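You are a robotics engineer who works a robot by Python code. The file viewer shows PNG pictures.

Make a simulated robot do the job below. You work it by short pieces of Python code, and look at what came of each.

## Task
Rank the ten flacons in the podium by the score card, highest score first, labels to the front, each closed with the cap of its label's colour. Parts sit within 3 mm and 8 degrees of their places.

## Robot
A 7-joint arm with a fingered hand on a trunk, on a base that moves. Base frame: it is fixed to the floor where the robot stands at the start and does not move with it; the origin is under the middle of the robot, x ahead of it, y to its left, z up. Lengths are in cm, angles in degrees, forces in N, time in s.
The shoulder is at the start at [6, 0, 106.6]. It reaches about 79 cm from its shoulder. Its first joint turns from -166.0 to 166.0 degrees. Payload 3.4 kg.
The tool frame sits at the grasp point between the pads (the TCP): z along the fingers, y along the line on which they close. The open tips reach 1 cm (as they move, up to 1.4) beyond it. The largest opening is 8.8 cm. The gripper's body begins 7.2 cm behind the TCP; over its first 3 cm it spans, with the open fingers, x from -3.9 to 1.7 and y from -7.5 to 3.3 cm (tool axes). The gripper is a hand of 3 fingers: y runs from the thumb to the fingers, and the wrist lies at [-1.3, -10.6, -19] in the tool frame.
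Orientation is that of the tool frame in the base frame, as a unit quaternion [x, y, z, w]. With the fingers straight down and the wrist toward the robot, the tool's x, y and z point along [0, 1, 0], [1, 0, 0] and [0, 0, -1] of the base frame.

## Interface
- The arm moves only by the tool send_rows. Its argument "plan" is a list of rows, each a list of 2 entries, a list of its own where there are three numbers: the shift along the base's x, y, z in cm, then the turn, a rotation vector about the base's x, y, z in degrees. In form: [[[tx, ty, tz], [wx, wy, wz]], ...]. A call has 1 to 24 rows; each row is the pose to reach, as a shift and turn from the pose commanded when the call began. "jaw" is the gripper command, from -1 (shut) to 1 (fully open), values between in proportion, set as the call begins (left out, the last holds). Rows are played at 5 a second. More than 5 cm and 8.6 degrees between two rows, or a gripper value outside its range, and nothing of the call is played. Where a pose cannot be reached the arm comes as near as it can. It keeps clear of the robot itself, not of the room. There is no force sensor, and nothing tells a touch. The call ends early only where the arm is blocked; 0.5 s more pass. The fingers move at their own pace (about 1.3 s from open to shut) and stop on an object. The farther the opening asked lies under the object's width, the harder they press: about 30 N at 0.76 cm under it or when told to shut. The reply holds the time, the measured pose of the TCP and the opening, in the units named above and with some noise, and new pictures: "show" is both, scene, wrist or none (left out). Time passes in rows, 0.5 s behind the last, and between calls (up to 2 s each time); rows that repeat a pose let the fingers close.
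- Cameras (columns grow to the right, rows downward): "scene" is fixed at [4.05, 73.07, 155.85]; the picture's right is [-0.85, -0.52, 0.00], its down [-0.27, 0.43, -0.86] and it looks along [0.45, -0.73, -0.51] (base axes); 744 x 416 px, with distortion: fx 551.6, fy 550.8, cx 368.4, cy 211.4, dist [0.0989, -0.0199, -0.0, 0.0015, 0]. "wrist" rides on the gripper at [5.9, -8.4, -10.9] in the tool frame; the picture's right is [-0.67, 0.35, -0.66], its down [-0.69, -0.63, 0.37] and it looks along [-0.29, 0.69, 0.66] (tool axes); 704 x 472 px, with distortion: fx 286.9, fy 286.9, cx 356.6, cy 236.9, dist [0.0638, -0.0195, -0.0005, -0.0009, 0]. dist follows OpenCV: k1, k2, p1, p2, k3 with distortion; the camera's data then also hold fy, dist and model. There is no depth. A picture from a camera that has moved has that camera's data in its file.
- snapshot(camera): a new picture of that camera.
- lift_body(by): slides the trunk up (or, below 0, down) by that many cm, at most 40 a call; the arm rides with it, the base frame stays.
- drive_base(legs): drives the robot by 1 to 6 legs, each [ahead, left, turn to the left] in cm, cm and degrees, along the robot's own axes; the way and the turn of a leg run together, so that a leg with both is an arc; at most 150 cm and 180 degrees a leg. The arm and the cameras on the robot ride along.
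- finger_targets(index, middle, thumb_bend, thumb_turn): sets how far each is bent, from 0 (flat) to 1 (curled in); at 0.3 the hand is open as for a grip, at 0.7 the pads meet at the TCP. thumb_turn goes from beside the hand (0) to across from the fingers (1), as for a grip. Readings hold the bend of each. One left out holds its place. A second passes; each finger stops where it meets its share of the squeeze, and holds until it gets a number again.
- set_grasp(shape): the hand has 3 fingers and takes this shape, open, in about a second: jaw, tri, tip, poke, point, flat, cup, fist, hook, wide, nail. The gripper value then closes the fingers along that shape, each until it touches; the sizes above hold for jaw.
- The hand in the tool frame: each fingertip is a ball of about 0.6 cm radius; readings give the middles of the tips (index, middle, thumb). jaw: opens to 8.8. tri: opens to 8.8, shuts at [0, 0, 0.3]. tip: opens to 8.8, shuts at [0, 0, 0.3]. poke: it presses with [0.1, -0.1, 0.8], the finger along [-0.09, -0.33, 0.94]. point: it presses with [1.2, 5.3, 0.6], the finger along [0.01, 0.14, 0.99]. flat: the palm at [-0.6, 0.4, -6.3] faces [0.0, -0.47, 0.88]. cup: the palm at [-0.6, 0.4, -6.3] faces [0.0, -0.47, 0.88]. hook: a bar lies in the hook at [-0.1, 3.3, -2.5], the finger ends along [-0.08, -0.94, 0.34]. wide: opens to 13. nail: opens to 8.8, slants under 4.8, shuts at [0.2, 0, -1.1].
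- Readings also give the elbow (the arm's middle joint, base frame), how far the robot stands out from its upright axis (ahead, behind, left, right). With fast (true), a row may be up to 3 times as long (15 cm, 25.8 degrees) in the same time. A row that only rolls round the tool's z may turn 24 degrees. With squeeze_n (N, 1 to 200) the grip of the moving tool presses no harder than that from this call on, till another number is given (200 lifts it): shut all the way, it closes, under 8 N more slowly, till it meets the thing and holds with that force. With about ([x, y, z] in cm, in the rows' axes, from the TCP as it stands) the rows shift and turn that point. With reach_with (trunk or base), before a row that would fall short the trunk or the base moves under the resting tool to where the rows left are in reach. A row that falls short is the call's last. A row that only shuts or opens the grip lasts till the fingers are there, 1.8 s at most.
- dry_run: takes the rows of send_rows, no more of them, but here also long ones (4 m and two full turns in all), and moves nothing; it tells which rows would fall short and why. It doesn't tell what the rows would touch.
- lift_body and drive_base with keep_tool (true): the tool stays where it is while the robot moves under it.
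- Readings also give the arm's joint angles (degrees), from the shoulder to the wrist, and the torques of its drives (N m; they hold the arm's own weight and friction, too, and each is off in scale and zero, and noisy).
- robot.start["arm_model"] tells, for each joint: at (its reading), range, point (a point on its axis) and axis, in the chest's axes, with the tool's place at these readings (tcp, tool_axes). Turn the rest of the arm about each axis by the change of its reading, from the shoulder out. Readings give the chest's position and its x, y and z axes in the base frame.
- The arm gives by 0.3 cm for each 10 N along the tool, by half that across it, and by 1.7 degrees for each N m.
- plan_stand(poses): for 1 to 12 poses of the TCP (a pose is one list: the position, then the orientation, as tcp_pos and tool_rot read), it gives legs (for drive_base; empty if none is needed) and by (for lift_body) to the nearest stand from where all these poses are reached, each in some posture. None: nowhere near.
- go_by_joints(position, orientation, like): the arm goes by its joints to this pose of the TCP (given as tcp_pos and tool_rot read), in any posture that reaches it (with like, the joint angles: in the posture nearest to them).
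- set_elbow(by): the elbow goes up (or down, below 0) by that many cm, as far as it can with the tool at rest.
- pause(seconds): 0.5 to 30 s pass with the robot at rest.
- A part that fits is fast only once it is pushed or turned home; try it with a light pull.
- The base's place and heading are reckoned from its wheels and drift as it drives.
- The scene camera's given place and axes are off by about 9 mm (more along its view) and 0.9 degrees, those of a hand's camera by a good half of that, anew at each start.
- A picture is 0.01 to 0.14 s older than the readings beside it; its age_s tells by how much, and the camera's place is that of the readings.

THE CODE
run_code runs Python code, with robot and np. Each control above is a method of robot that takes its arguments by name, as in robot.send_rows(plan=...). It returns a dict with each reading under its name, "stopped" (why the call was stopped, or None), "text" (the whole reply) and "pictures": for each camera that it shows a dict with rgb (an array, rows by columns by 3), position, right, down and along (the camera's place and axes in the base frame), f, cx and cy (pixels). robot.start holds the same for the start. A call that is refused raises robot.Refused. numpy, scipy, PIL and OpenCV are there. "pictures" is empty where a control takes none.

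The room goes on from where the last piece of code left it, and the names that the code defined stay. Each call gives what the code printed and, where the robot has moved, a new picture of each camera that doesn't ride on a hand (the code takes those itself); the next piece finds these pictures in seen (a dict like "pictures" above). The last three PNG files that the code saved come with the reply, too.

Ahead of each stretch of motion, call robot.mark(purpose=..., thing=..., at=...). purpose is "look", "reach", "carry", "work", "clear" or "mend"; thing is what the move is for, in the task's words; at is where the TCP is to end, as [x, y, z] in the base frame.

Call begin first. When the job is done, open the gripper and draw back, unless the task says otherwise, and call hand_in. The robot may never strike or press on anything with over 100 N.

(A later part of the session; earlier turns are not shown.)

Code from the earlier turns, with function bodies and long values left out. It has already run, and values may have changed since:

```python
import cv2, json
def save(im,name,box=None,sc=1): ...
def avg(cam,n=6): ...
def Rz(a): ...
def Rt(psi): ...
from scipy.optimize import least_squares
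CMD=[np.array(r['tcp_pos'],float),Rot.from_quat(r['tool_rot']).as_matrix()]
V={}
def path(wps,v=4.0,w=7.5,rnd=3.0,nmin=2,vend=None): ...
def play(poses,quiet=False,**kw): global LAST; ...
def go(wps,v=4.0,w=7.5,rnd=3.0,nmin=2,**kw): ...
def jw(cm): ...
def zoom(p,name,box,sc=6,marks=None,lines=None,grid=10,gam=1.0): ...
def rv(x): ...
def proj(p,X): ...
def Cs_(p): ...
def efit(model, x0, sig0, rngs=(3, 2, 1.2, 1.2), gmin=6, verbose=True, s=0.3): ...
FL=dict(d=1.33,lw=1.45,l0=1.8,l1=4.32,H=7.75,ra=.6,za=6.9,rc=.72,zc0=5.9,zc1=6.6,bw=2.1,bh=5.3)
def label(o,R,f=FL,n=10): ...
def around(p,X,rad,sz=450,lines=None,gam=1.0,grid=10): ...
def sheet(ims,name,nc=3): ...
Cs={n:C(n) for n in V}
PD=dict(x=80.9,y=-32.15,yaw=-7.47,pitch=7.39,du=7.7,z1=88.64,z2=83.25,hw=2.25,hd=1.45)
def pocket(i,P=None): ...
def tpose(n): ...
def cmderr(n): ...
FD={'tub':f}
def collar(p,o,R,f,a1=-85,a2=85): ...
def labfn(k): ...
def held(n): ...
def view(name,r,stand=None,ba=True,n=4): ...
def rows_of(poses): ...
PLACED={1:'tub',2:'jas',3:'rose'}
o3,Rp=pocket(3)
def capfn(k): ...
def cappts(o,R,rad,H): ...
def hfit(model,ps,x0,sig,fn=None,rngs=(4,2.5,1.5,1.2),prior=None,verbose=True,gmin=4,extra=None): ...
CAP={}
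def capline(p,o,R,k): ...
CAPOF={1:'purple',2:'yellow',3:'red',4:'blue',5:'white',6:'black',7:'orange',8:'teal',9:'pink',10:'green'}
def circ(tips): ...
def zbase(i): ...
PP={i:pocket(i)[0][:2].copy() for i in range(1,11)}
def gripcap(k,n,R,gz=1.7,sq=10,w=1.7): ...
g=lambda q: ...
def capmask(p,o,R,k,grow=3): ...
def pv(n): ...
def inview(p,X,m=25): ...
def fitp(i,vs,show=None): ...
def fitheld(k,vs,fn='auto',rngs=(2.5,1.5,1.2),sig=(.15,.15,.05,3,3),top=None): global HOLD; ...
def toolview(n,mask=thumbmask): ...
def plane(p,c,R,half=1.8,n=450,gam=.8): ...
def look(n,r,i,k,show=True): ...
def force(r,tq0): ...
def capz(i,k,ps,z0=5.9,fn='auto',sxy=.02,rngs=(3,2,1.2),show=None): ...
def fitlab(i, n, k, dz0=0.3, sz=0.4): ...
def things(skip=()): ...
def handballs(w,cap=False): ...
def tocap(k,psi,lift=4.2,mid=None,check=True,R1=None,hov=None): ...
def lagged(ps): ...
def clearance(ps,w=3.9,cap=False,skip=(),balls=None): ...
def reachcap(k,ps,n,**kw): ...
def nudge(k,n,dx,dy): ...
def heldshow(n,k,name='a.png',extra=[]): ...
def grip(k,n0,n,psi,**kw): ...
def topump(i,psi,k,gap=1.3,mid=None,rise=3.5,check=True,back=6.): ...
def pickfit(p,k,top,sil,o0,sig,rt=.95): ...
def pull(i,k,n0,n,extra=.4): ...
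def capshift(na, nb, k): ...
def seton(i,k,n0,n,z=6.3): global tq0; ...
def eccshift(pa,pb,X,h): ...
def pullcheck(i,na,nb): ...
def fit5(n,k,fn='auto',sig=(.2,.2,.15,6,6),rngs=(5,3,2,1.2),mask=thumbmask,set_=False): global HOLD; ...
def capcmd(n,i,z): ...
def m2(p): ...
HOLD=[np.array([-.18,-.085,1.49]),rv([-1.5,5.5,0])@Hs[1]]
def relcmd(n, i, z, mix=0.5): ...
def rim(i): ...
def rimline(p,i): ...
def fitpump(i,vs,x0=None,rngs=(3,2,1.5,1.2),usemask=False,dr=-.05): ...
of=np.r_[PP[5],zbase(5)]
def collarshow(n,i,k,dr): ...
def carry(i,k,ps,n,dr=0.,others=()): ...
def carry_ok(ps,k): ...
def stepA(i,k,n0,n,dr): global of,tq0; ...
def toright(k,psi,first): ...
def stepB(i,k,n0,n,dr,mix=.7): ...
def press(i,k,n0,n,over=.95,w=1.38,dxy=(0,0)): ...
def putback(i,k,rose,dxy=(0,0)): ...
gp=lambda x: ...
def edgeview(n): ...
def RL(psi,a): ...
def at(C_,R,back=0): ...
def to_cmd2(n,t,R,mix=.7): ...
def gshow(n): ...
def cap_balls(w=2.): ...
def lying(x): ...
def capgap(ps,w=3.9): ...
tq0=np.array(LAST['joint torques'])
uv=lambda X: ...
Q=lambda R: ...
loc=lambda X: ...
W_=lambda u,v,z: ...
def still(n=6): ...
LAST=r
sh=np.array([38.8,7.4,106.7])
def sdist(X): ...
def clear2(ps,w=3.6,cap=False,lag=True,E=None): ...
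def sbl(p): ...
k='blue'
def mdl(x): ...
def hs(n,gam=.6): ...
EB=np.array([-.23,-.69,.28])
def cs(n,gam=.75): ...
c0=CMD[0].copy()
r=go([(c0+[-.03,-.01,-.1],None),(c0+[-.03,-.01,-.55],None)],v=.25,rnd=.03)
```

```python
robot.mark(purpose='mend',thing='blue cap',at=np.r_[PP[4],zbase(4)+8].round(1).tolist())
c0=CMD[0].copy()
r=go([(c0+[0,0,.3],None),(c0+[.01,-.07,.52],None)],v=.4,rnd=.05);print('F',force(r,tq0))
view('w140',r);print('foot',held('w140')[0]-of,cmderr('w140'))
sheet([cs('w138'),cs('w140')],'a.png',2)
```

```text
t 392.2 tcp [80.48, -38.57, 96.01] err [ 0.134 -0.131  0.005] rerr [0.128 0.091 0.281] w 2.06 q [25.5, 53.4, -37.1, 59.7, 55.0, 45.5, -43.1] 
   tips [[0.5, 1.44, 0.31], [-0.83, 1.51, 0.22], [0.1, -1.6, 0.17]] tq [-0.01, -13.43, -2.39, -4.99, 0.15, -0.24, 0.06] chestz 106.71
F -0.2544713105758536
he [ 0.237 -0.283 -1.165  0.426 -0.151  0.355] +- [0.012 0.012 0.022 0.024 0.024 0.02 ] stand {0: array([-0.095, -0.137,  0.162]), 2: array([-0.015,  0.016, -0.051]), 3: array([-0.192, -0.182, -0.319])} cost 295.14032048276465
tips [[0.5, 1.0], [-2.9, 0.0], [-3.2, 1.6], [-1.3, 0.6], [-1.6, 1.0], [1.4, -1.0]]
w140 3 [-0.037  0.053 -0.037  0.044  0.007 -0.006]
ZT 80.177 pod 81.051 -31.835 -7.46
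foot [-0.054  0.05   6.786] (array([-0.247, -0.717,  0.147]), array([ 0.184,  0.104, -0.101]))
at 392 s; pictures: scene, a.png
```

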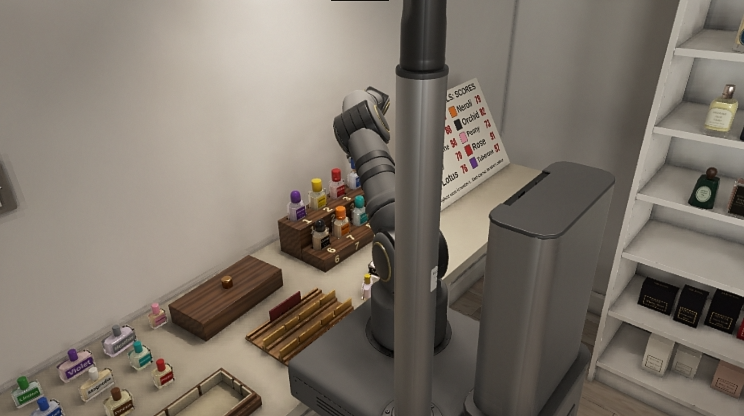

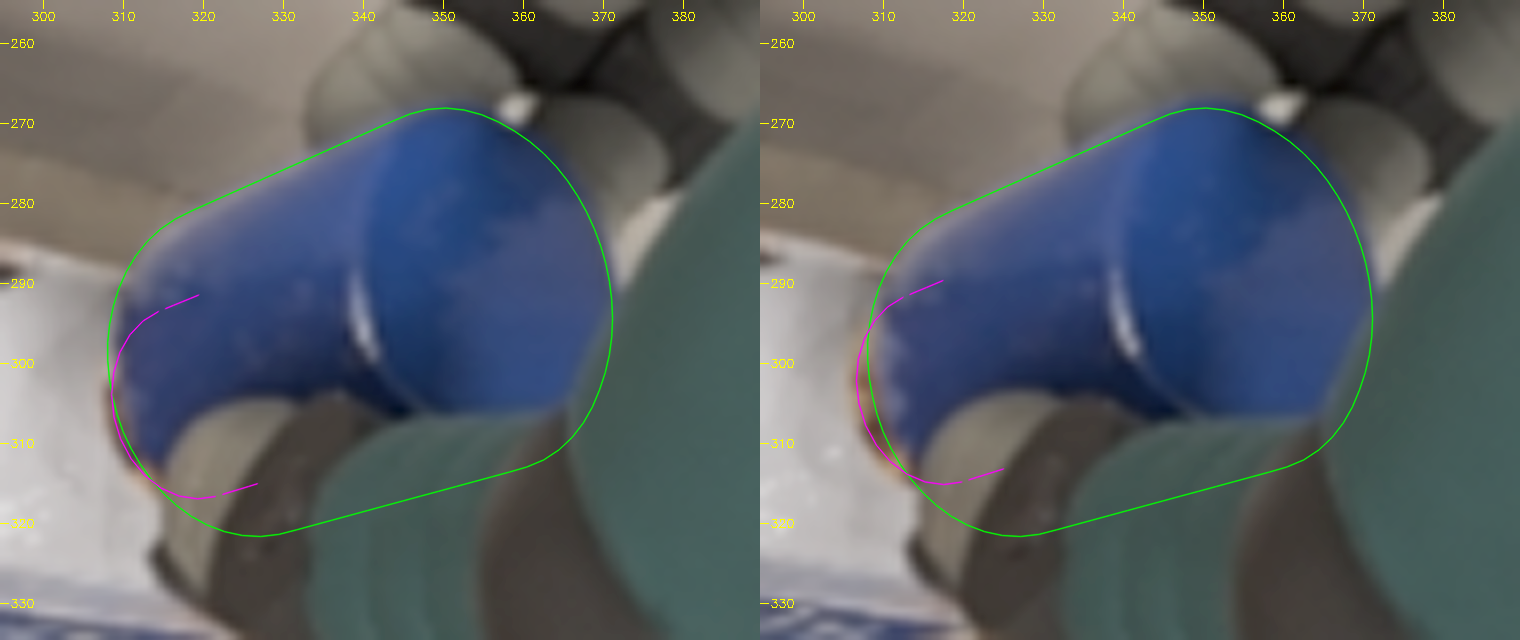

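```python
def relpose(n0,n,show=False):
    p0=Cs[n0];p1=Cs[n];g=lambda p:cv2.GaussianBlur(cv2.cvtColor(p['rgb'],cv2.COLOR_RGB2GRAY).astype(np.float32),(0,0),.7)
    g0,g1=g(p0),g(p1);pts=[]
    def grid(us,vs,z): return [W_(u,v,z) for u in us for v in vs]
    X=np.array(grid(np.arange(-4.1,-1.7,.05),np.arange(-16.8,6.,.05),PD['z1'])+grid(np.arange(-1.7,1.5,.05),np.r_[np.arange(2.6,4.4,.05),np.arange(-4.9,-3.9,.05)],PD['z1']))
    u0=proj(p0,X);ok=(u0[:,0]>8)&(u0[:,1]<464)&(u0[:,0]<385)
    ok&=~((u0[:,0]>305)&(u0[:,1]<362));X=X[ok];u0=u0[ok]
    from scipy.ndimage import map_coordinates as mc,spline_filter as sf
    g0,g1=sf(g0),sf(g1);I0=mc(g0,u0.T[::-1],prefilter=False)
    t,Rw=tpose(n)
    def cam(x):
        q=dict(p1);D=rv(x[3:6]);q['position']=t+x[:3]+D@(p1['position']-t)
        for a in('right','down','along'): q[a]=D@p1[a]
        return q
    def f(x):
        u=proj(cam(x),X);return np.r_[(mc(g1,u.T[::-1],prefilter=False,mode='nearest')*(1+x[6])+x[7]+x[8]*(u[:,0]-200)/200-I0)/8,x[3:6]/.15]
    r_=least_squares(f,np.zeros(9),x_scale=[.1]*6+[.1,5,5],diff_step=None,loss='soft_l1',jac=lambda x:np.array([(f(x+e)-f(x-e))/(2*e.sum()) for e in np.eye(9)*.005]).T);x=r_.x
    return t+x[:3],rv(x[3:6])@Rw,np.std(r_.fun)*8
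RP={}
for n in ['w135','w136','w137','w138','w139','w140']:
    t,R,s=relpose('w136',n);RP[n]=(t,R);print(n,(t+R@HOLD[0]-of).round(3),'BA',(held(n)[0]-of).round(3),'cmd',(V[n]['cmd'][0]-V['w136']['cmd'][0]).round(3),'axis',(R@HOLD[1])[:,2].round(3),round(s,2))
```

```text
w135 [-0.165 -0.02   9.285] BA [-0.135 -0.002  9.33 ] cmd [-0.105 -0.013  2.295] axis [0.001 0.004 1.   ] 2.75
w136 [-0.027 -0.044  6.894] BA [-0.027 -0.044  6.894] cmd [0. 0. 0.] axis [-0.004 -0.002  1.   ] 0.0
w137 [ 0.057 -0.005  6.6  ] BA [0.062 0.001 6.597] cmd [ 0.029  0.051 -0.596] axis [-0.006 -0.002  1.   ] 1.43
w138 [0.054 0.168 6.749] BA [0.046 0.188 6.799] cmd [-0.021  0.151 -0.046] axis [-0.002 -0.003  1.   ] 1.5
w139 [-0.03   0.222  6.572] BA [-0.03   0.223  6.589] cmd [-0.051  0.141 -0.596] axis [-0.004 -0.001  1.   ] 1.86
w140 [-0.068  0.037  6.753] BA [-0.054  0.05   6.786] cmd [-0.041  0.071 -0.076] axis [-0.005 -0.004  1.   ] 1.3
at 392 s; pictures: none, as the robot has not moved
```

```python
c0=CMD[0].copy()
r=play([(c0+[.07,.045,-.03],CMD[1].copy())]);print('F',force(r,tq0))
view('w141',r);t,R,s=relpose('w136','w141');print((t+R@HOLD[0]-of).round(3),held('w141')[0]-of,s)
sheet([cs('w140'),cs('w141')],'a.png',2)
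```

```text
t 392.6 tcp [80.53, -38.73, 96.03] err [ 0.114 -0.336  0.055] rerr [-0.027  0.14   0.282] w 2.06 q [25.4, 53.4, -37.1, 59.7, 55.0, 45.5, -43.1] 
   tips [[0.5, 1.44, 0.31], [-0.83, 1.51, 0.22], [0.1, -1.6, 0.17]] tq [-0.31, -12.84, -2.1, -4.83, 0.2, -0.39, 0.06] chestz 106.71
F 0.60181639828241
he [ 0.236 -0.283 -1.165  0.426 -0.15   0.354] +- [0.012 0.012 0.022 0.024 0.024 0.02 ] stand {0: array([-0.095, -0.137,  0.162]), 2: array([-0.015,  0.015, -0.051]), 3: array([-0.201, -0.166, -0.332])} cost 298.0573817537739
tips [[0.5, 1.0], [-2.9, 0.0], [-3.2, 1.6], [-1.3, 0.6], [-1.6, 1.0], [1.4, -1.0]]
w141 3 [-0.102  0.003  0.012 -0.002  0.053 -0.027]
ZT 80.177 pod 81.050 -31.835 -7.46
[-0.031  0.055  6.781] [-0.002  0.062  6.78 ] 1.2962485198937712
at 393 s; pictures: scene, a.png
```

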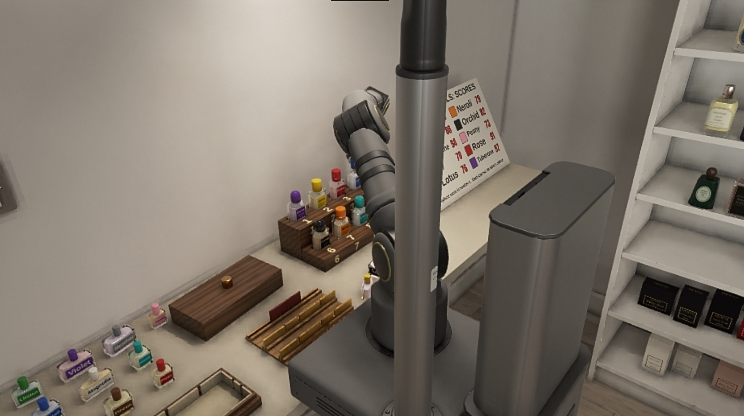

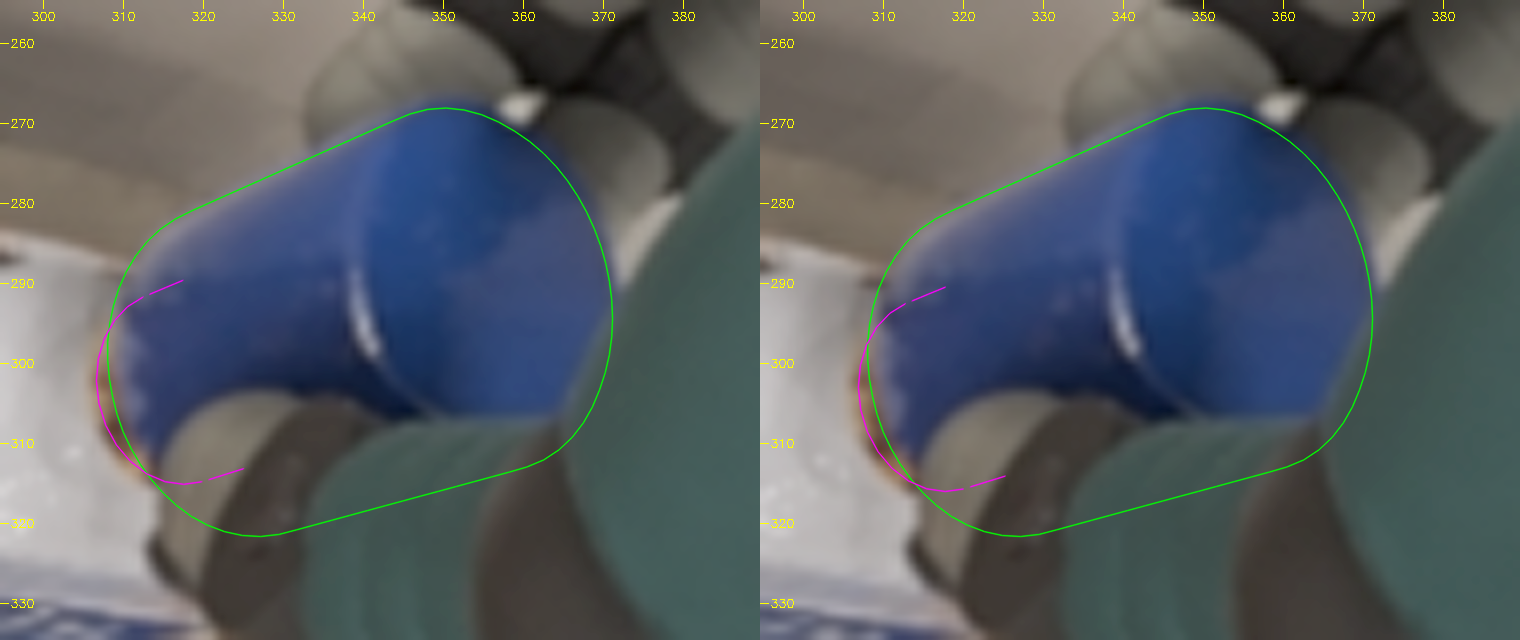

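```python
robot.mark(purpose='carry',thing='blue cap',at=np.r_[PP[4],zbase(4)+7.6].round(1).tolist())
c0=CMD[0].copy()
r=go([(c0+[.01,.02,-.1],None),(c0+[.01,.02,-.48],None)],v=.2,rnd=.03);print('F',force(r,tq0))
view('w142',r);t,R,s=relpose('w136','w142');print((t+R@HOLD[0]-of).round(3),held('w142')[0]-of,cmderr('w142'))
sheet([cs('w141'),cs('w142')],'a.png',2)
```

```text
t 393.8 tcp [80.65, -38.49, 95.62] err [ 0.224 -0.116  0.125] rerr [-0.027  0.14   0.282] w 2.07 q [25.3, 53.4, -36.8, 60.5, 55.2, 44.7, -43.6] 
   tips [[0.5, 1.44, 0.31], [-0.83, 1.51, 0.22], [0.1, -1.6, 0.17]] tq [0.45, -12.68, -2.25, -4.91, 0.22, -0.16, 0.07] chestz 106.71
F 0.7237438901582942
he [ 0.237 -0.283 -1.165  0.427 -0.151  0.355] +- [0.012 0.012 0.022 0.024 0.024 0.02 ] stand {0: array([-0.095, -0.137,  0.162]), 2: array([-0.016,  0.015, -0.051]), 3: array([-0.208, -0.174, -0.315])} cost 300.0641889282952
tips [[0.5, 1.0], [-2.9, 0.0], [-3.2, 1.6], [-1.3, 0.6], [-1.6, 1.0], [1.4, -1.0]]
w142 3 [ 0.028  0.068  0.016  0.015 -0.007  0.057]
ZT 80.177 pod 81.051 -31.835 -7.45
[0.027 0.196 6.267] [0.018 0.194 6.287] (array([-0.257, -0.636,  0.159]), array([ 0.131,  0.023, -0.131]))
at 394 s; pictures: scene, a.png
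```

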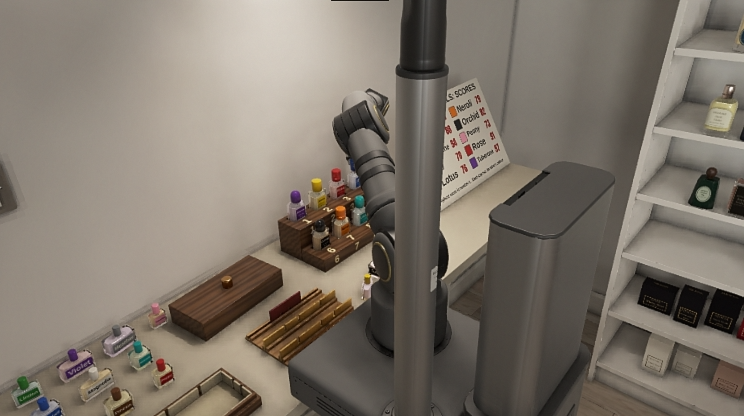

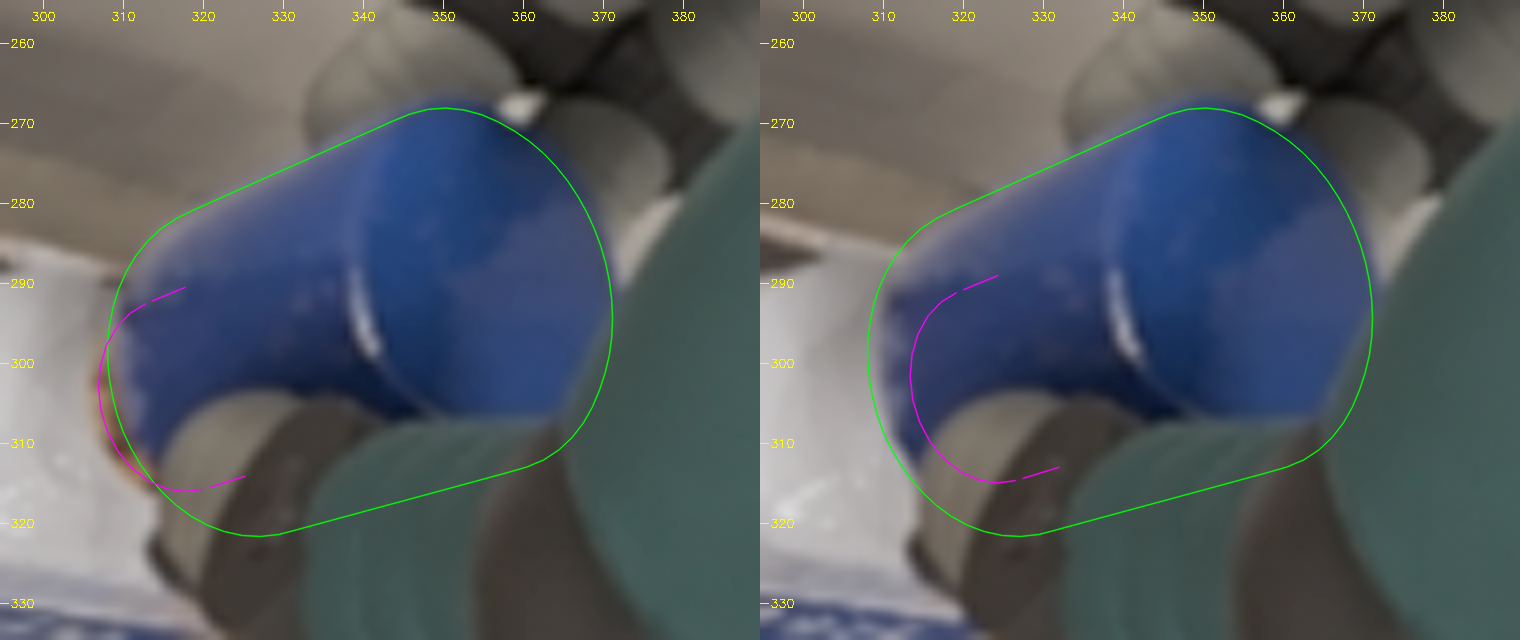

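```python
F_,x=press(4,'blue','w142','w143',over=1.2,w=1.3,dxy=(-.01,-.07))
sheet([cs('w142'),cs('w143')],'a.png',2)
```

```text
t 395.5 tcp [80.53, -38.59, 95.03] err [ 0.114 -0.146  1.122] rerr [-0.275 -0.376  0.18 ] w 1.77 q [25.7, 54.0, -36.0, 60.7, 55.8, 43.4, -44.4] 
   tips [[0.49, 1.33, 0.3], [-0.94, 1.4, 0.17], [0.07, -1.61, 0.18]] tq [-0.31, -3.73, 0.16, 0.76, -0.66, 0.79, -0.11] chestz 106.73
F 16.01220288609382
he [ 0.237 -0.282 -1.165  0.428 -0.15   0.355] +- [0.012 0.012 0.022 0.024 0.024 0.02 ] stand {0: array([-0.095, -0.137,  0.162]), 2: array([-0.015,  0.015, -0.051]), 3: array([-0.192, -0.187, -0.32 ])} cost 307.04819634135856
tips [[0.5, 1.0], [-2.9, 0.0], [-3.2, 1.6], [-1.3, 0.6], [-1.6, 1.0], [1.4, -1.0]]
w143 3 [ 0.099 -0.135  0.01  -0.029 -0.042 -0.03 ]
ZT 80.177 pod 81.050 -31.835 -7.46
(array([-0.244, -0.643,  1.194]), array([-0.234, -0.335, -0.115]))
hfit [ 0.003  0.001  5.9   -0.004] sd [0.014 0.019 0.025 0.013] n 27 med 0.27
at 396 s; pictures: scene, b.png, a.png
```

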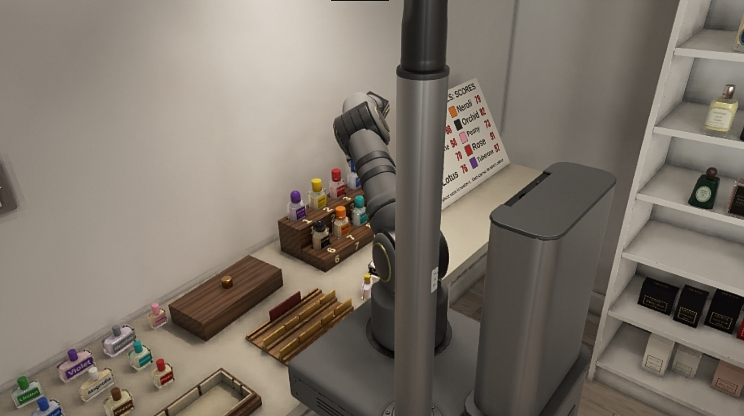

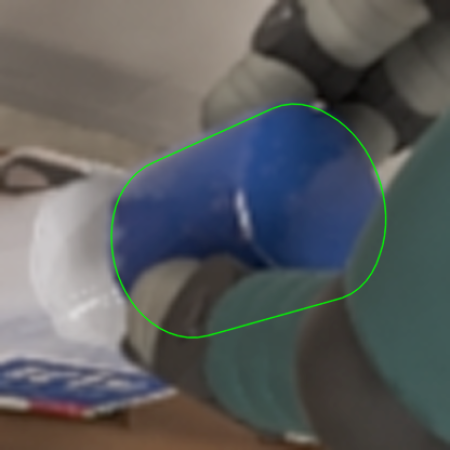

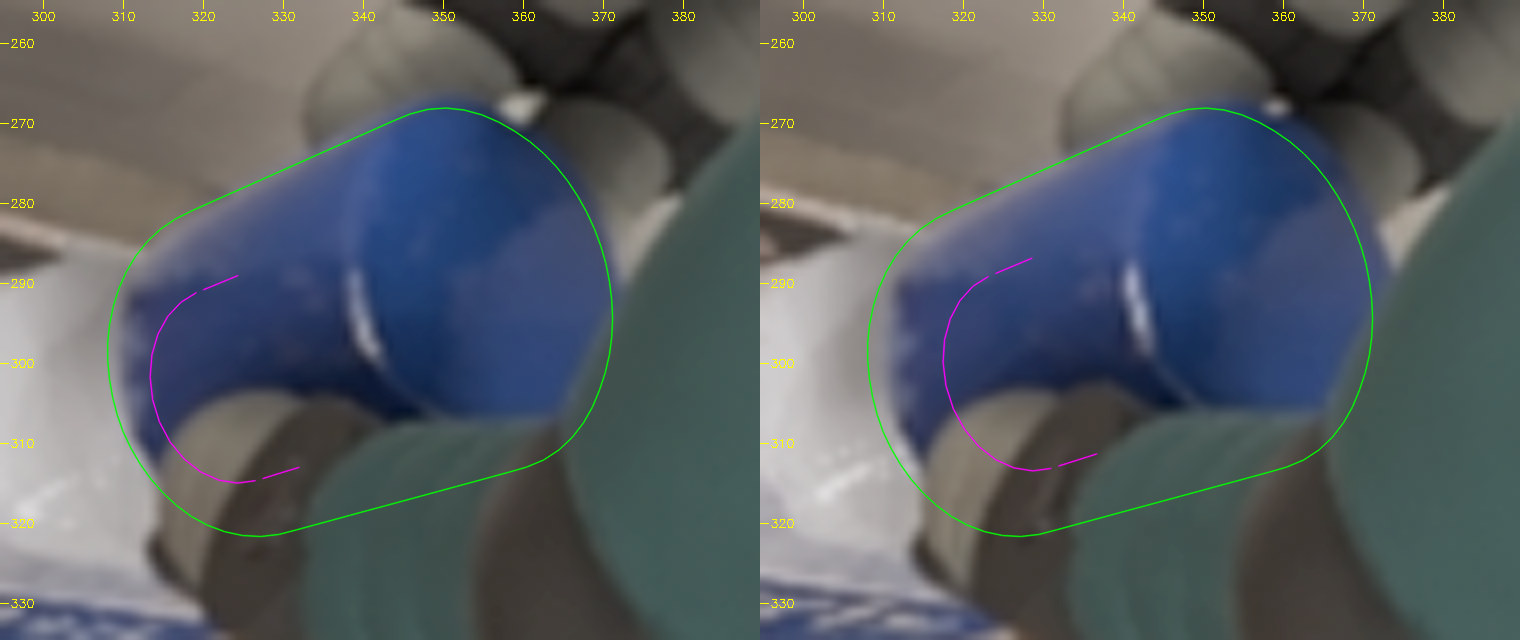

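```python
give=cmderr('w143')[0][2]-.16
r=go([(CMD[0]+[0,0,give+.55],None)],v=.7,squeeze_n=12);print('F',force(r,tq0))
p=view('w144',r);print('rise of tool',tpose('w144')[0]-tpose('w143')[0])
out=pullcheck(4,'w143','w144')
R_=Rz(PD['yaw'])
def front(n):
    p=Cs[n];g=np.linspace(-3,3,500);A,B_=np.meshgrid(g,g);X=np.stack([-1.35+0*A,-A,3.5-B_],2).reshape(-1,3)@R_.T+of
    uv_=proj(p,X).reshape(500,500,2).astype(np.float32);im=cv2.remap(p['rgb'],uv_[...,0],uv_[...,1],cv2.INTER_CUBIC)
    for y in range(0,500,50): cv2.line(im,(0,y),(30,y),(0,255,0),1);cv2.line(im,(240,y),(260,y),(0,255,0),1)
    return im
sheet([front('w143'),front('w144')]+[around(Cs[m],of+[0,0,4],4.5,500,grid=0) for m in('w143','w144')],'a.png',2)
```

```text
t 396.7 tcp [80.6, -38.54, 95.58] err [ 0.184 -0.096  0.089] rerr [ 0.18  -0.01   0.127] w 1.75 q [25.6, 53.5, -36.3, 60.3, 55.0, 44.6, -43.5] 
   tips [[0.39, 1.39, 0.38], [-0.93, 1.36, 0.32], [0.14, -1.67, 0.18]] tq [-0.08, -14.2, -2.58, -5.3, 0.24, -0.28, 0.09] chestz 106.64
F -1.4420403768591492
he [ 0.236 -0.282 -1.165  0.428 -0.149  0.355] +- [0.012 0.012 0.022 0.024 0.024 0.02 ] stand {0: array([-0.096, -0.138,  0.163]), 2: array([-0.015,  0.016, -0.051]), 3: array([-0.181, -0.195, -0.316])} cost 312.0025225240294
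tips [[0.5, 1.0], [-2.9, -0.0], [-3.2, 1.6], [-1.3, 0.6], [-1.6, 1.0], [1.4, -1.0]]
w144 3 [ 0.115 -0.035 -0.055  0.02  -0.07   0.022]
ZT 80.177 pod 81.051 -31.835 -7.46
rise of tool [0.018 0.016 0.479]
4 {'number': (0.017, 0.995), 'label': (0.292, 0.859), 'cap': (0.268, 0.912)}
at 397 s; pictures: scene, a.png
```

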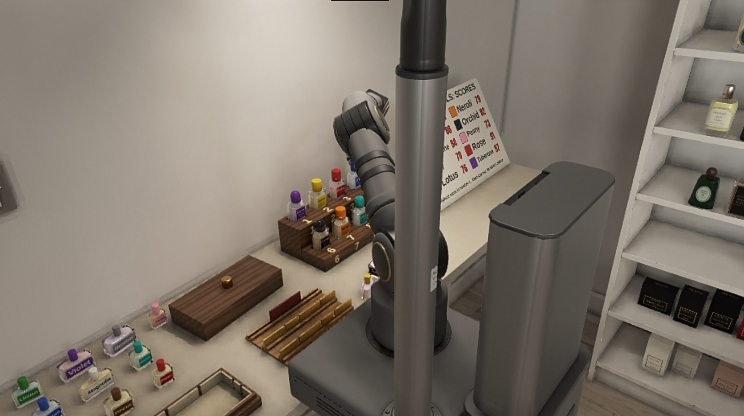

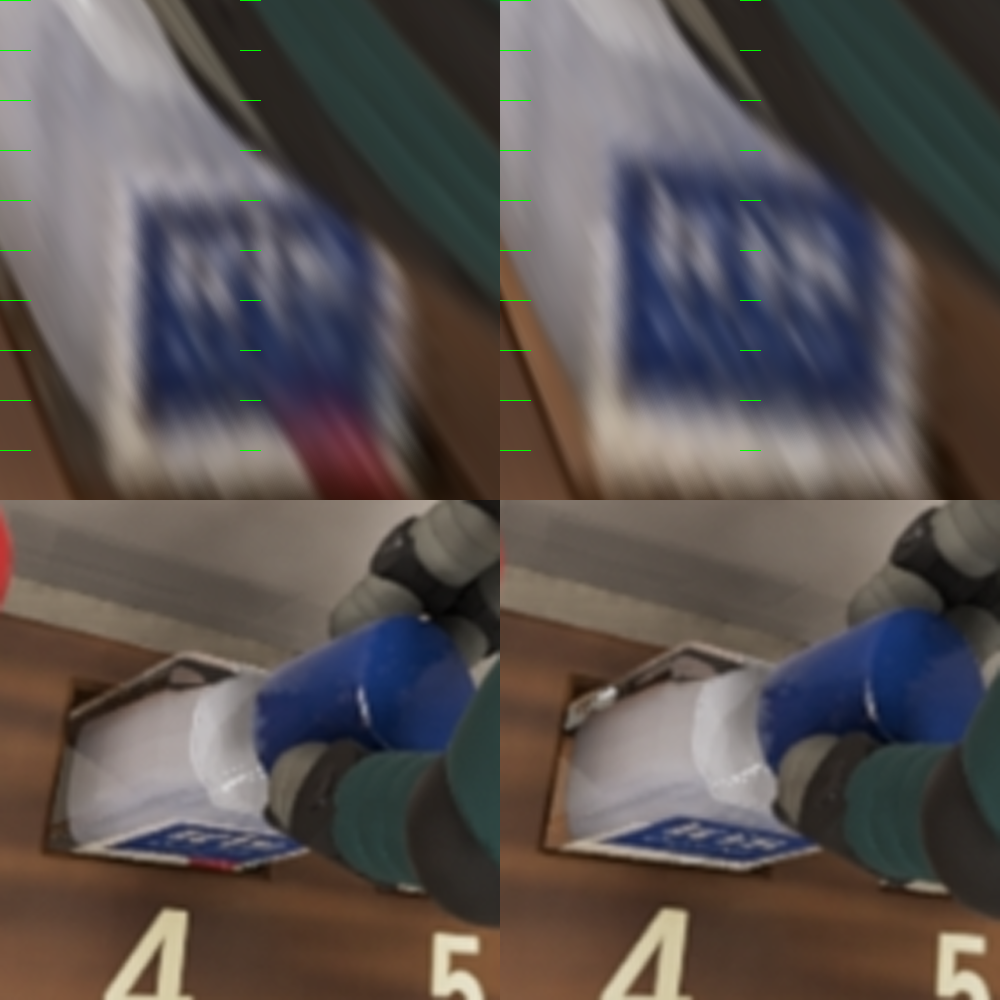

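```python
putback(4,'blue',.27)
p=view('w145',LAST);print(cmderr('w145'))
save(zoom(p,None,(60,200,460,472),3,gam=.85,grid=0),'w.png')
# retreat: up, then back toward the robot, so that the hand camera faces the podium
best=[]
for psi_ in (-35,-20,-10,0):
  for u in (-14,-17,-20):
    for v in (-12,-8,-4,0):
      for z in (101,104):
        t=W_(u,v,z);R=Rt(psi_);q=toolview('w145');cam=dict(q);cam['position']=t+R@q['position']
        for a_ in('right','down','along'): cam[a_]=R@q[a_]
        X=np.array([np.r_[PP[i],zbase(i)+h] for i in range(1,11) for h in (2,8.5)]);U=proj(cam,X)
        ins=(U[:,0]>8)&(U[:,0]<696)&(U[:,1]>8)&(U[:,1]<464);hid=(U[:,0]>305)&(U[:,1]>185)&(U[:,1]<365+np.clip(U[:,0]-470,0,99))
        best.append((int((ins&~hid).sum()),psi_,u,v,z,round(float(np.linalg.norm(t+R@[-1.3,-10.6,-19]-sh)),1)))
print(sorted(best,reverse=True)[:12])
```

```text
t 397.7 tcp [80.53, -38.61, 95.21] err [ 0.114 -0.166  0.189] rerr [ 0.079 -0.063  0.18 ] w 1.76 q [25.7, 53.8, -36.0, 60.4, 55.1, 44.1, -43.8] 
   tips [[0.39, 1.39, 0.38], [-0.93, 1.36, 0.32], [0.14, -1.67, 0.18]] tq [0.43, -11.42, -1.87, -3.59, 0.08, -0.39, -0.05] chestz 106.66
F 3.2050614374740687
he [ 0.236 -0.282 -1.164  0.427 -0.15   0.356] +- [0.012 0.012 0.022 0.024 0.024 0.02 ] stand {0: array([-0.096, -0.138,  0.163]), 2: array([-0.014,  0.016, -0.051]), 3: array([-0.173, -0.181, -0.321])} cost 314.6694759000935
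tips [[0.5, 1.0], [-2.9, -0.0], [-3.2, 1.6], [-1.3, 0.6], [-1.6, 1.0], [1.4, -1.0]]
w145 2 [ 0.048  0.086 -0.031  0.035 -0.028 -0.037]
ZT 80.177 pod 81.051 -31.835 -7.46
(array([-0.257, -0.653,  0.174]), array([ 0.156,  0.009, -0.104]))
[(16, -10, -17, -12, 104, 52.7), (16, -10, -20, -12, 104, 51.7), (16, -35, -20, 0, 104, 37.9), (15, 0, -14, -8, 104, 52.2), (15, 0, -14, -12, 104, 55.6), (15, 0, -17, -12, 104, 54.5), (15, -10, -14, -12, 104, 53.9), (15, -20, -20, -8, 104, 46.6), (15, -20, -20, -8, 101, 45.6), (14, 0, -14, -12, 101, 54.8), (14, 0, -17, -8, 104, 51.0), (14, 0, -20, -12, 104, 53.5)]
at 399 s; pictures: scene, w.png
```

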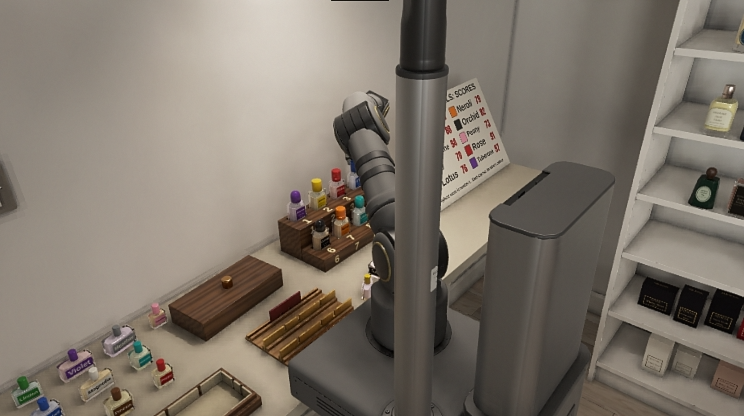

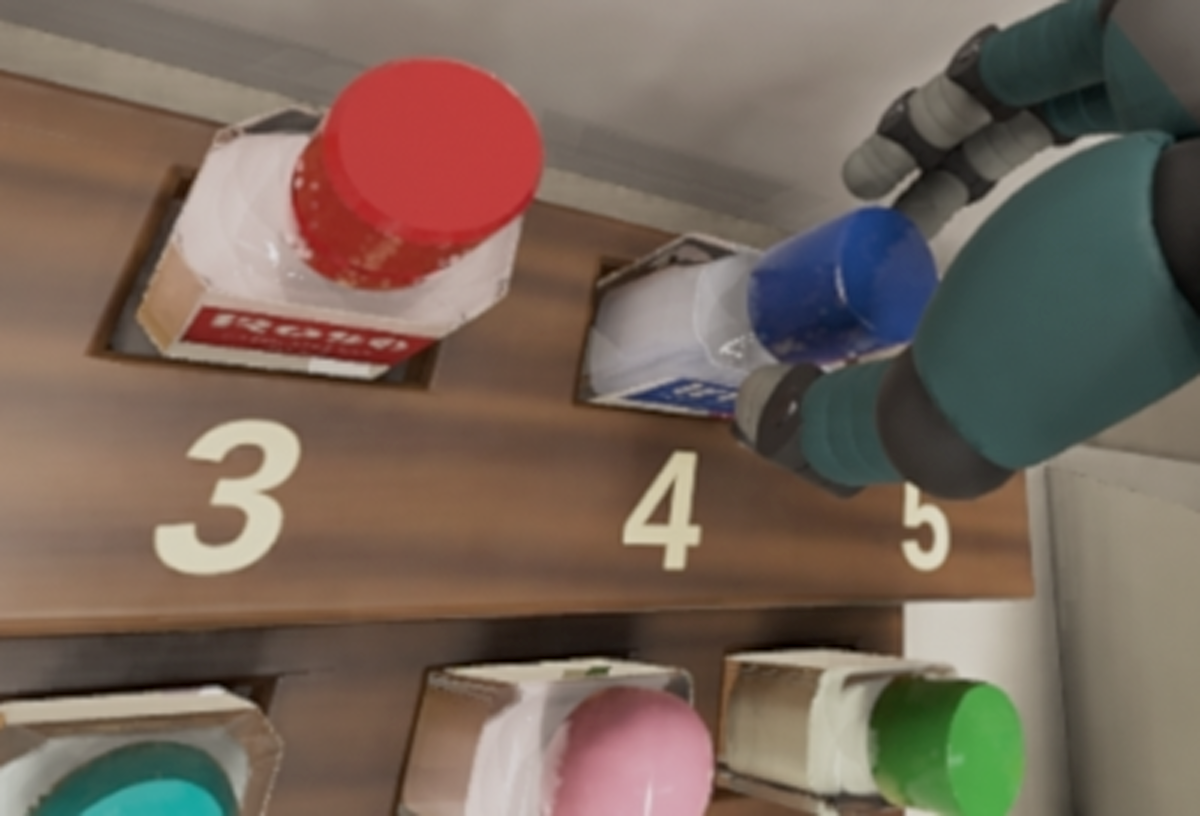

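```python
best=[];q=toolview('w145')
hm=np.zeros((472,704),np.uint8);cv2.fillPoly(hm,[np.array([(300,340),(335,250),(385,203),(440,183),(500,200),(595,255),(640,238),(704,225),(704,472),(530,472),(528,410),(465,328),(385,372),(330,368)])],1)
for psi_ in (-35,-28,-20):
  for u in (-20,-23,-26,-29):
    for v in (-10,-8,-6,-4,-2,0,2,4):
      for z in (100,102,104,106):
        t=W_(u,v,z);R=Rt(psi_);cam=dict(q);cam['position']=t+R@q['position']
        for a_ in('right','down','along'): cam[a_]=R@q[a_]
        X=np.array([np.r_[PP[i],zbase(i)+h]+Rp@[0,s,0] for i in range(1,11) for h,s in ((1.5,-2),(1.5,2),(8.7,-1),(8.7,1))]);U=proj(cam,X)
        ins=(U[:,0]>4)&(U[:,0]<700)&(U[:,1]>4)&(U[:,1]<468);I=np.clip(U.astype(int),0,[703,471]);hid=hm[I[:,1],I[:,0]]>0
        best.append((int((ins&~hid).sum()),psi_,u,v,z,round(float(np.linalg.norm(t+R@[-1.3,-10.6,-19]-sh)),1)))
print(sorted(best,key=lambda b:(-b[0],b[1],-b[2]))[:14])
```

```text
[(38, -35, -23, -2, 106, 39.2), (38, -35, -26, -4, 106, 39.9), (38, -35, -26, -2, 104, 37.3), (38, -35, -26, -2, 106, 38.2), (38, -35, -26, 0, 104, 35.6), (38, -35, -26, 0, 106, 36.6), (38, -35, -29, -2, 106, 37.5), (38, -35, -29, 0, 104, 34.8), (38, -35, -29, 0, 106, 35.8), (38, -35, -29, 2, 102, 32.2), (38, -35, -29, 2, 104, 33.1), (38, -35, -29, 2, 106, 34.2), (38, -28, -23, -6, 106, 43.4), (38, -28, -26, -6, 106, 42.6)]
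at 399 s; pictures: none, as the robot has not moved
```

```python
a=CMD[0]+[0,0,5.2];b=W_(-26,-1,105)-EB
ps=path([(a,None),(W_(-8,-5.5,103.2)-EB,None),(b,None)],v=3.6,rnd=1.8);print(len(ps),clearance(ps[1:],3.9,skip=(4,)),np.round([uv(p_[0])+[0,0,o3[2]] for p_ in ps],1).tolist())
d=robot.dry_run(plan=rows_of(ps))['text'];print(d);assert d.startswith('every')
robot.mark(purpose='clear',thing='blue cap',at=b.round(1).tolist())
r=play(ps,jaw=jw(4.6));p=view('w146',r,n=10)
save(p['rgb'],'w.png',sc=2)
```

```text
11 {'b5': 3.22, 'b3': 3.71, 'p5': 3.79, 'wall': 4.18, 'p3': 4.22, 'p9': 5.23} [[0.2, -6.6, 96.7], [-0.2, -6.5, 99.8], [-2.9, -5.9, 101.2], [-6.0, -5.2, 102.3], [-9.2, -4.4, 103.0], [-12.5, -3.6, 103.4], [-15.8, -2.8, 103.7], [-19.1, -2.0, 104.0], [-22.4, -1.2, 104.4], [-24.7, -0.6, 104.6], [-25.9, -0.3, 104.7]]
every row is in reach
fingertips at the last pose, as now bent (base frame): [[57.8, -30.1, 104.4], [57.1, -31.1, 104.5], [53.3, -27.4, 104.6]]
t 402.5 tcp [55.46, -29.07, 104.88] err [ 0.093 -0.271  0.16 ] rerr [ 0.18  -0.01   0.127] w 4.47 q [18.3, -3.5, -49.9, 115.2, 31.2, 42.4, -59.8] 
   tips [[0.54, 2.91, 0.3], [-0.92, 2.91, 0.32], [0.03, -2.94, 0.21]] tq [-0.1, -3.29, 0.36, -5.41, 0.36, -0.16, -0.01] chestz 106.64
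he [ 0.236 -0.282 -1.164  0.429 -0.15   0.353] +- [0.012 0.012 0.022 0.024 0.024 0.02 ] stand {0: array([-0.09 , -0.136,  0.159]), 2: array([-0.018,  0.014, -0.049]), 3: array([-0.18 , -0.17 , -0.326])} cost 317.6063823830205
tips [[0.5, 1.0], [-2.9, -0.0], [-3.2, 1.6], [-1.2, 0.6], [-1.6, 1.0], [1.4, -1.0]]
w146 16 [-0.068  0.053  0.021  0.075  0.058  0.04 ]
ZT 80.177 pod 81.047 -31.836 -7.45
at 403 s; pictures: scene, w.png
```

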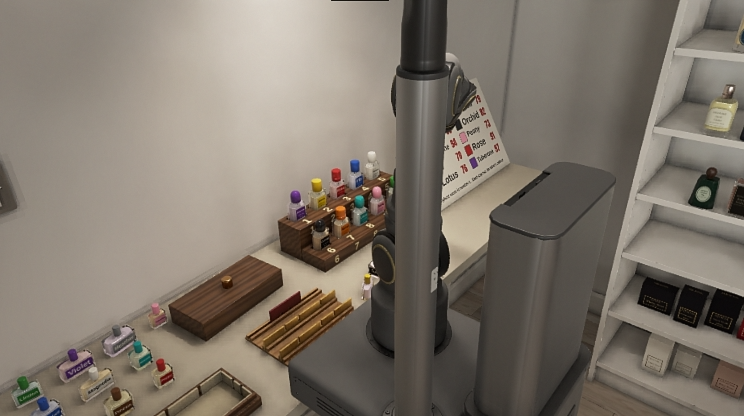

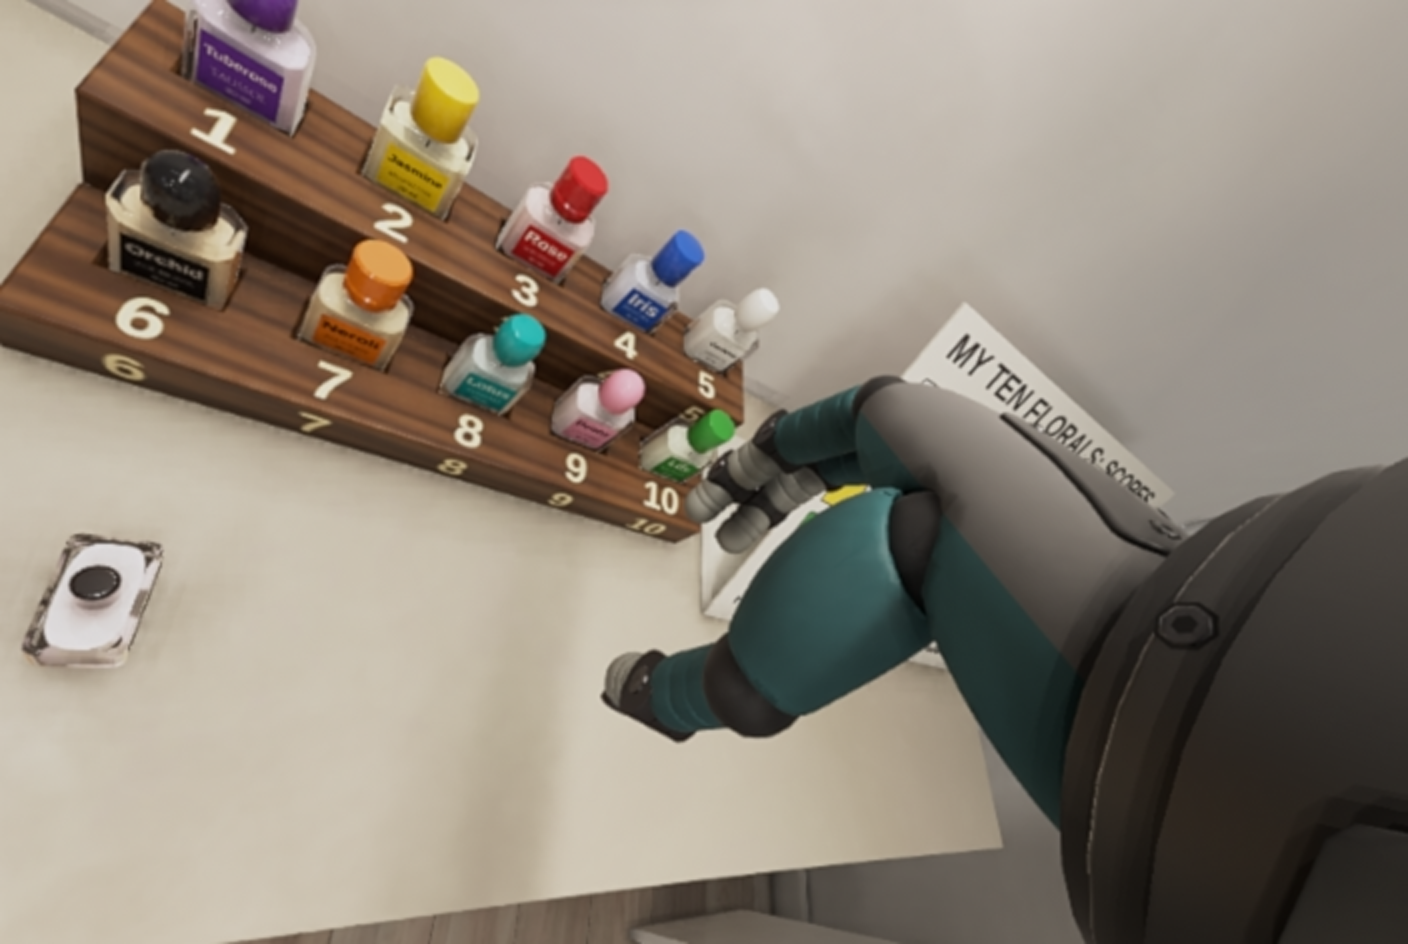

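```python
for i in range(1,11):
    kk=CAPOF[i];print('---',i,PLACED[i],kk,'pump off centre',((PP[i]-pocket(i)[0][:2])@pocket(i)[1][:2,:2]).round(2))
S2=Cs_(avg('scene',10));S0=robot.start['pictures']['scene']['rgb']
a=np.vstack([S0[160:416,0:540],S2['rgb'][160:416,0:540]]);save(a,'a.png',sc=2)
```

```text
--- 1 tub purple pump off centre [ 0.05 -0.05]
--- 2 jas yellow pump off centre [-0.16 -0.04]
--- 3 rose red pump off centre [-0.01 -0.11]
--- 4 iris blue pump off centre [-0.   -0.15]
--- 5 gard white pump off centre [-0.01 -0.06]
--- 6 orch black pump off centre [ 0.02 -0.08]
--- 7 ner orange pump off centre [-0.06 -0.12]
--- 8 lotus teal pump off centre [ 0.05 -0.09]
--- 9 peony pink pump off centre [ 0.03 -0.12]
--- 10 lily green pump off centre [ 0.04 -0.02]
at 403 s; pictures: a.png
```

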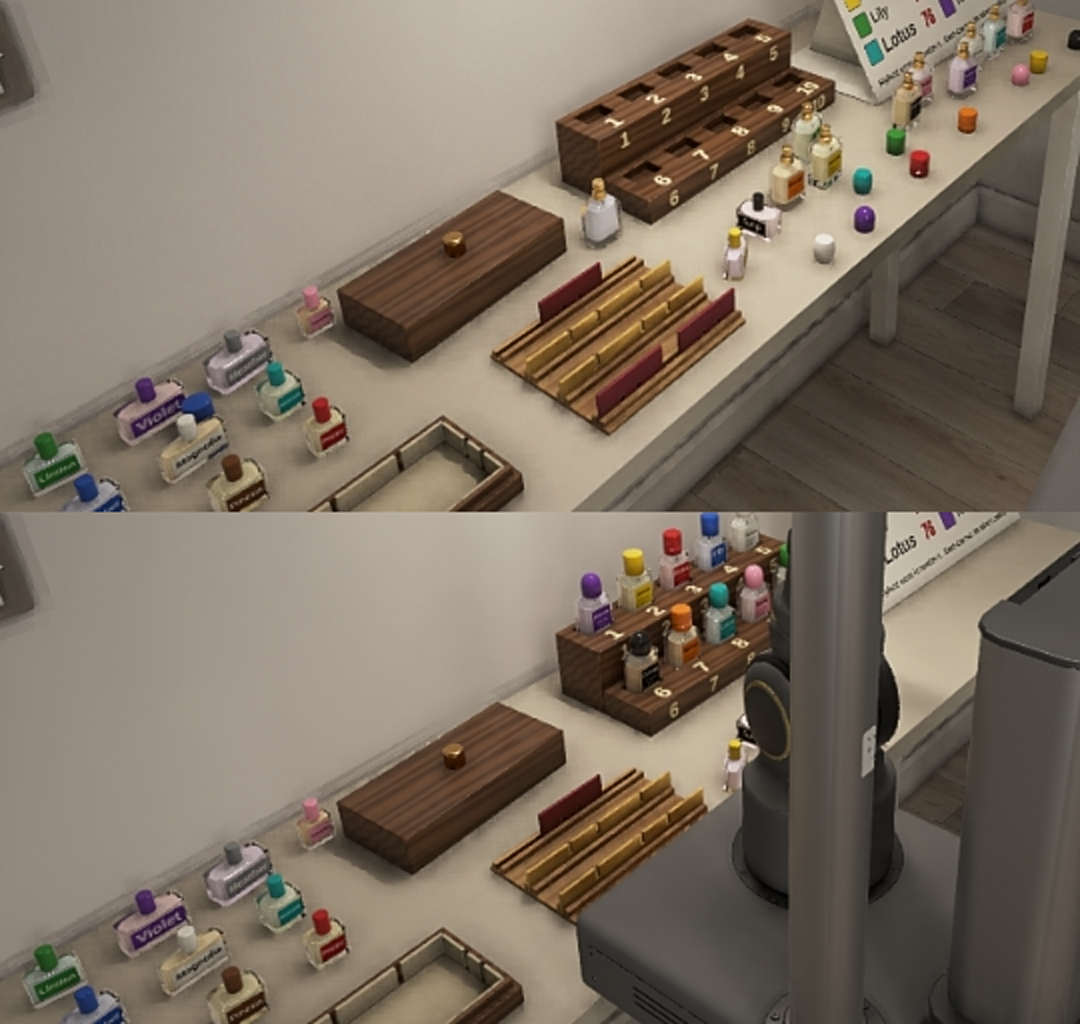

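```python
import io,contextlib
def vis(p,X):
    d=X-p['position'];u=proj(p,X)[0];H_,W2=p['rgb'].shape[:2]
    return d@p['along']>3 and 12<u[0]<W2-12 and 12<u[1]<H_-12
ims=[]
for i in range(1,11):
    kk=CAPOF[i];c=CAP[kk];po,pR=pocket(i);of_=np.r_[po[:2],zbase(i)];X=of_+[0,0,7.3];ps=[];nm=[]
    for n in ['w146','w130','w131','w145']:
        p=dict(Cs[n]);u=proj(p,X)[0]
        if n=='w130' and i in(4,5): continue
        if vis(p,X) and not hm[int(u[1]),int(u[0])]: p['mask']=hm>0;ps.append(p);nm.append(n)
    if i!=10: ps.append(dict(S2));nm.append('s')
    with contextlib.redirect_stdout(io.StringIO()):
        x,_=hfit(lambda x:cappts(of_+x[:3],np.eye(3),c['rad']+x[3],c['H']),ps,np.r_[PP[i]-po[:2],5.9,0],[.2,.2,.15,.03],capfn(kk) if kk not in('white','black') else None,(2.5,1.5,1.2))
        f=FD[PLACED[i]];lf=labfn(PLACED[i]);lp=[dict(Cs[n]) for n in nm if n in('w146','w130')] or [dict(Cs['w146'])]
        try: y=efit(lambda y:[(p,l,lf) for p in lp for l in label(np.r_[y[:2],zbase(i)+y[3]],Rz(y[2]),f)],np.r_[po[:2]+x[:2],PD['yaw'],0],[.1,.1,5,.1],rngs=(2.5,1.5,1.2))
        except Exception as e: y=np.r_[po[:2],99,0]
    print(i,PLACED[i],nm,'cap off',(x[:2]@pR[:2,:2]).round(2),'foot %.2f'%x[2],'| label off',((y[:2]-po[:2])@pR[:2,:2]).round(2),'yaw %.1f'%(y[2]-PD['yaw']),'dz %.2f'%y[3])
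    p=Cs['w146'];ims.append(around(p,of_+[0,0,4.8],5,380,[capline(p,of_+x[:3],np.eye(3),kk)]+[(proj(p,l),(255,0,255)) for l in label(np.r_[y[:2],zbase(i)+y[3]],Rz(y[2]),f)],grid=0))
sheet(ims,'a.png',5)
save(zoom(Cs['w3'],None,(250,0,704,330),3,grid=0),'b.png')
```

```text
1 tub ['w131', 's'] cap off [-0.19  0.08] foot 6.01 | label off [-0.07 -0.08] yaw -1.6 dz 0.03
2 jas ['w146', 'w130', 'w131', 's'] cap off [-0.14 -0.04] foot 5.96 | label off [-0.18  0.08] yaw 4.5 dz 0.08
3 rose ['w146', 'w130', 'w145', 's'] cap off [ 0.1  -0.12] foot 5.97 | label off [ 0.14 -0.12] yaw -0.9 dz -0.03
4 iris ['w146', 's'] cap off [-0.13  0.04] foot 5.98 | label off [-0.13 -0.05] yaw -1.2 dz 0.06
5 gard ['w146', 's'] cap off [-0.    0.14] foot 5.91 | label off [ 0.01 -0.01] yaw 0.3 dz 0.07
6 orch ['w146', 's'] cap off [-0.04 -0.06] foot 5.89 | label off [-0.13 -0.07] yaw 0.5 dz 0.02
7 ner ['w146', 's'] cap off [ 0.18 -0.1 ] foot 5.86 | label off [ 0.07 -0.09] yaw -1.3 dz -0.16
8 lotus ['w146', 'w130', 's'] cap off [ 0.04 -0.03] foot 6.09 | label off [ 0.09 -0.05] yaw -2.2 dz -0.03
9 peony ['w146', 'w130', 'w145', 's'] cap off [0.07 0.08] foot 6.04 | label off [ 0.04 -0.02] yaw -1.6 dz 0.27
10 lily ['w146', 'w130', 'w145'] cap off [-0.14 -0.04] foot 6.09 | label off [-0.16 -0.13] yaw 0.4 dz 0.13
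at 403 s; pictures: a.png, b.png
```

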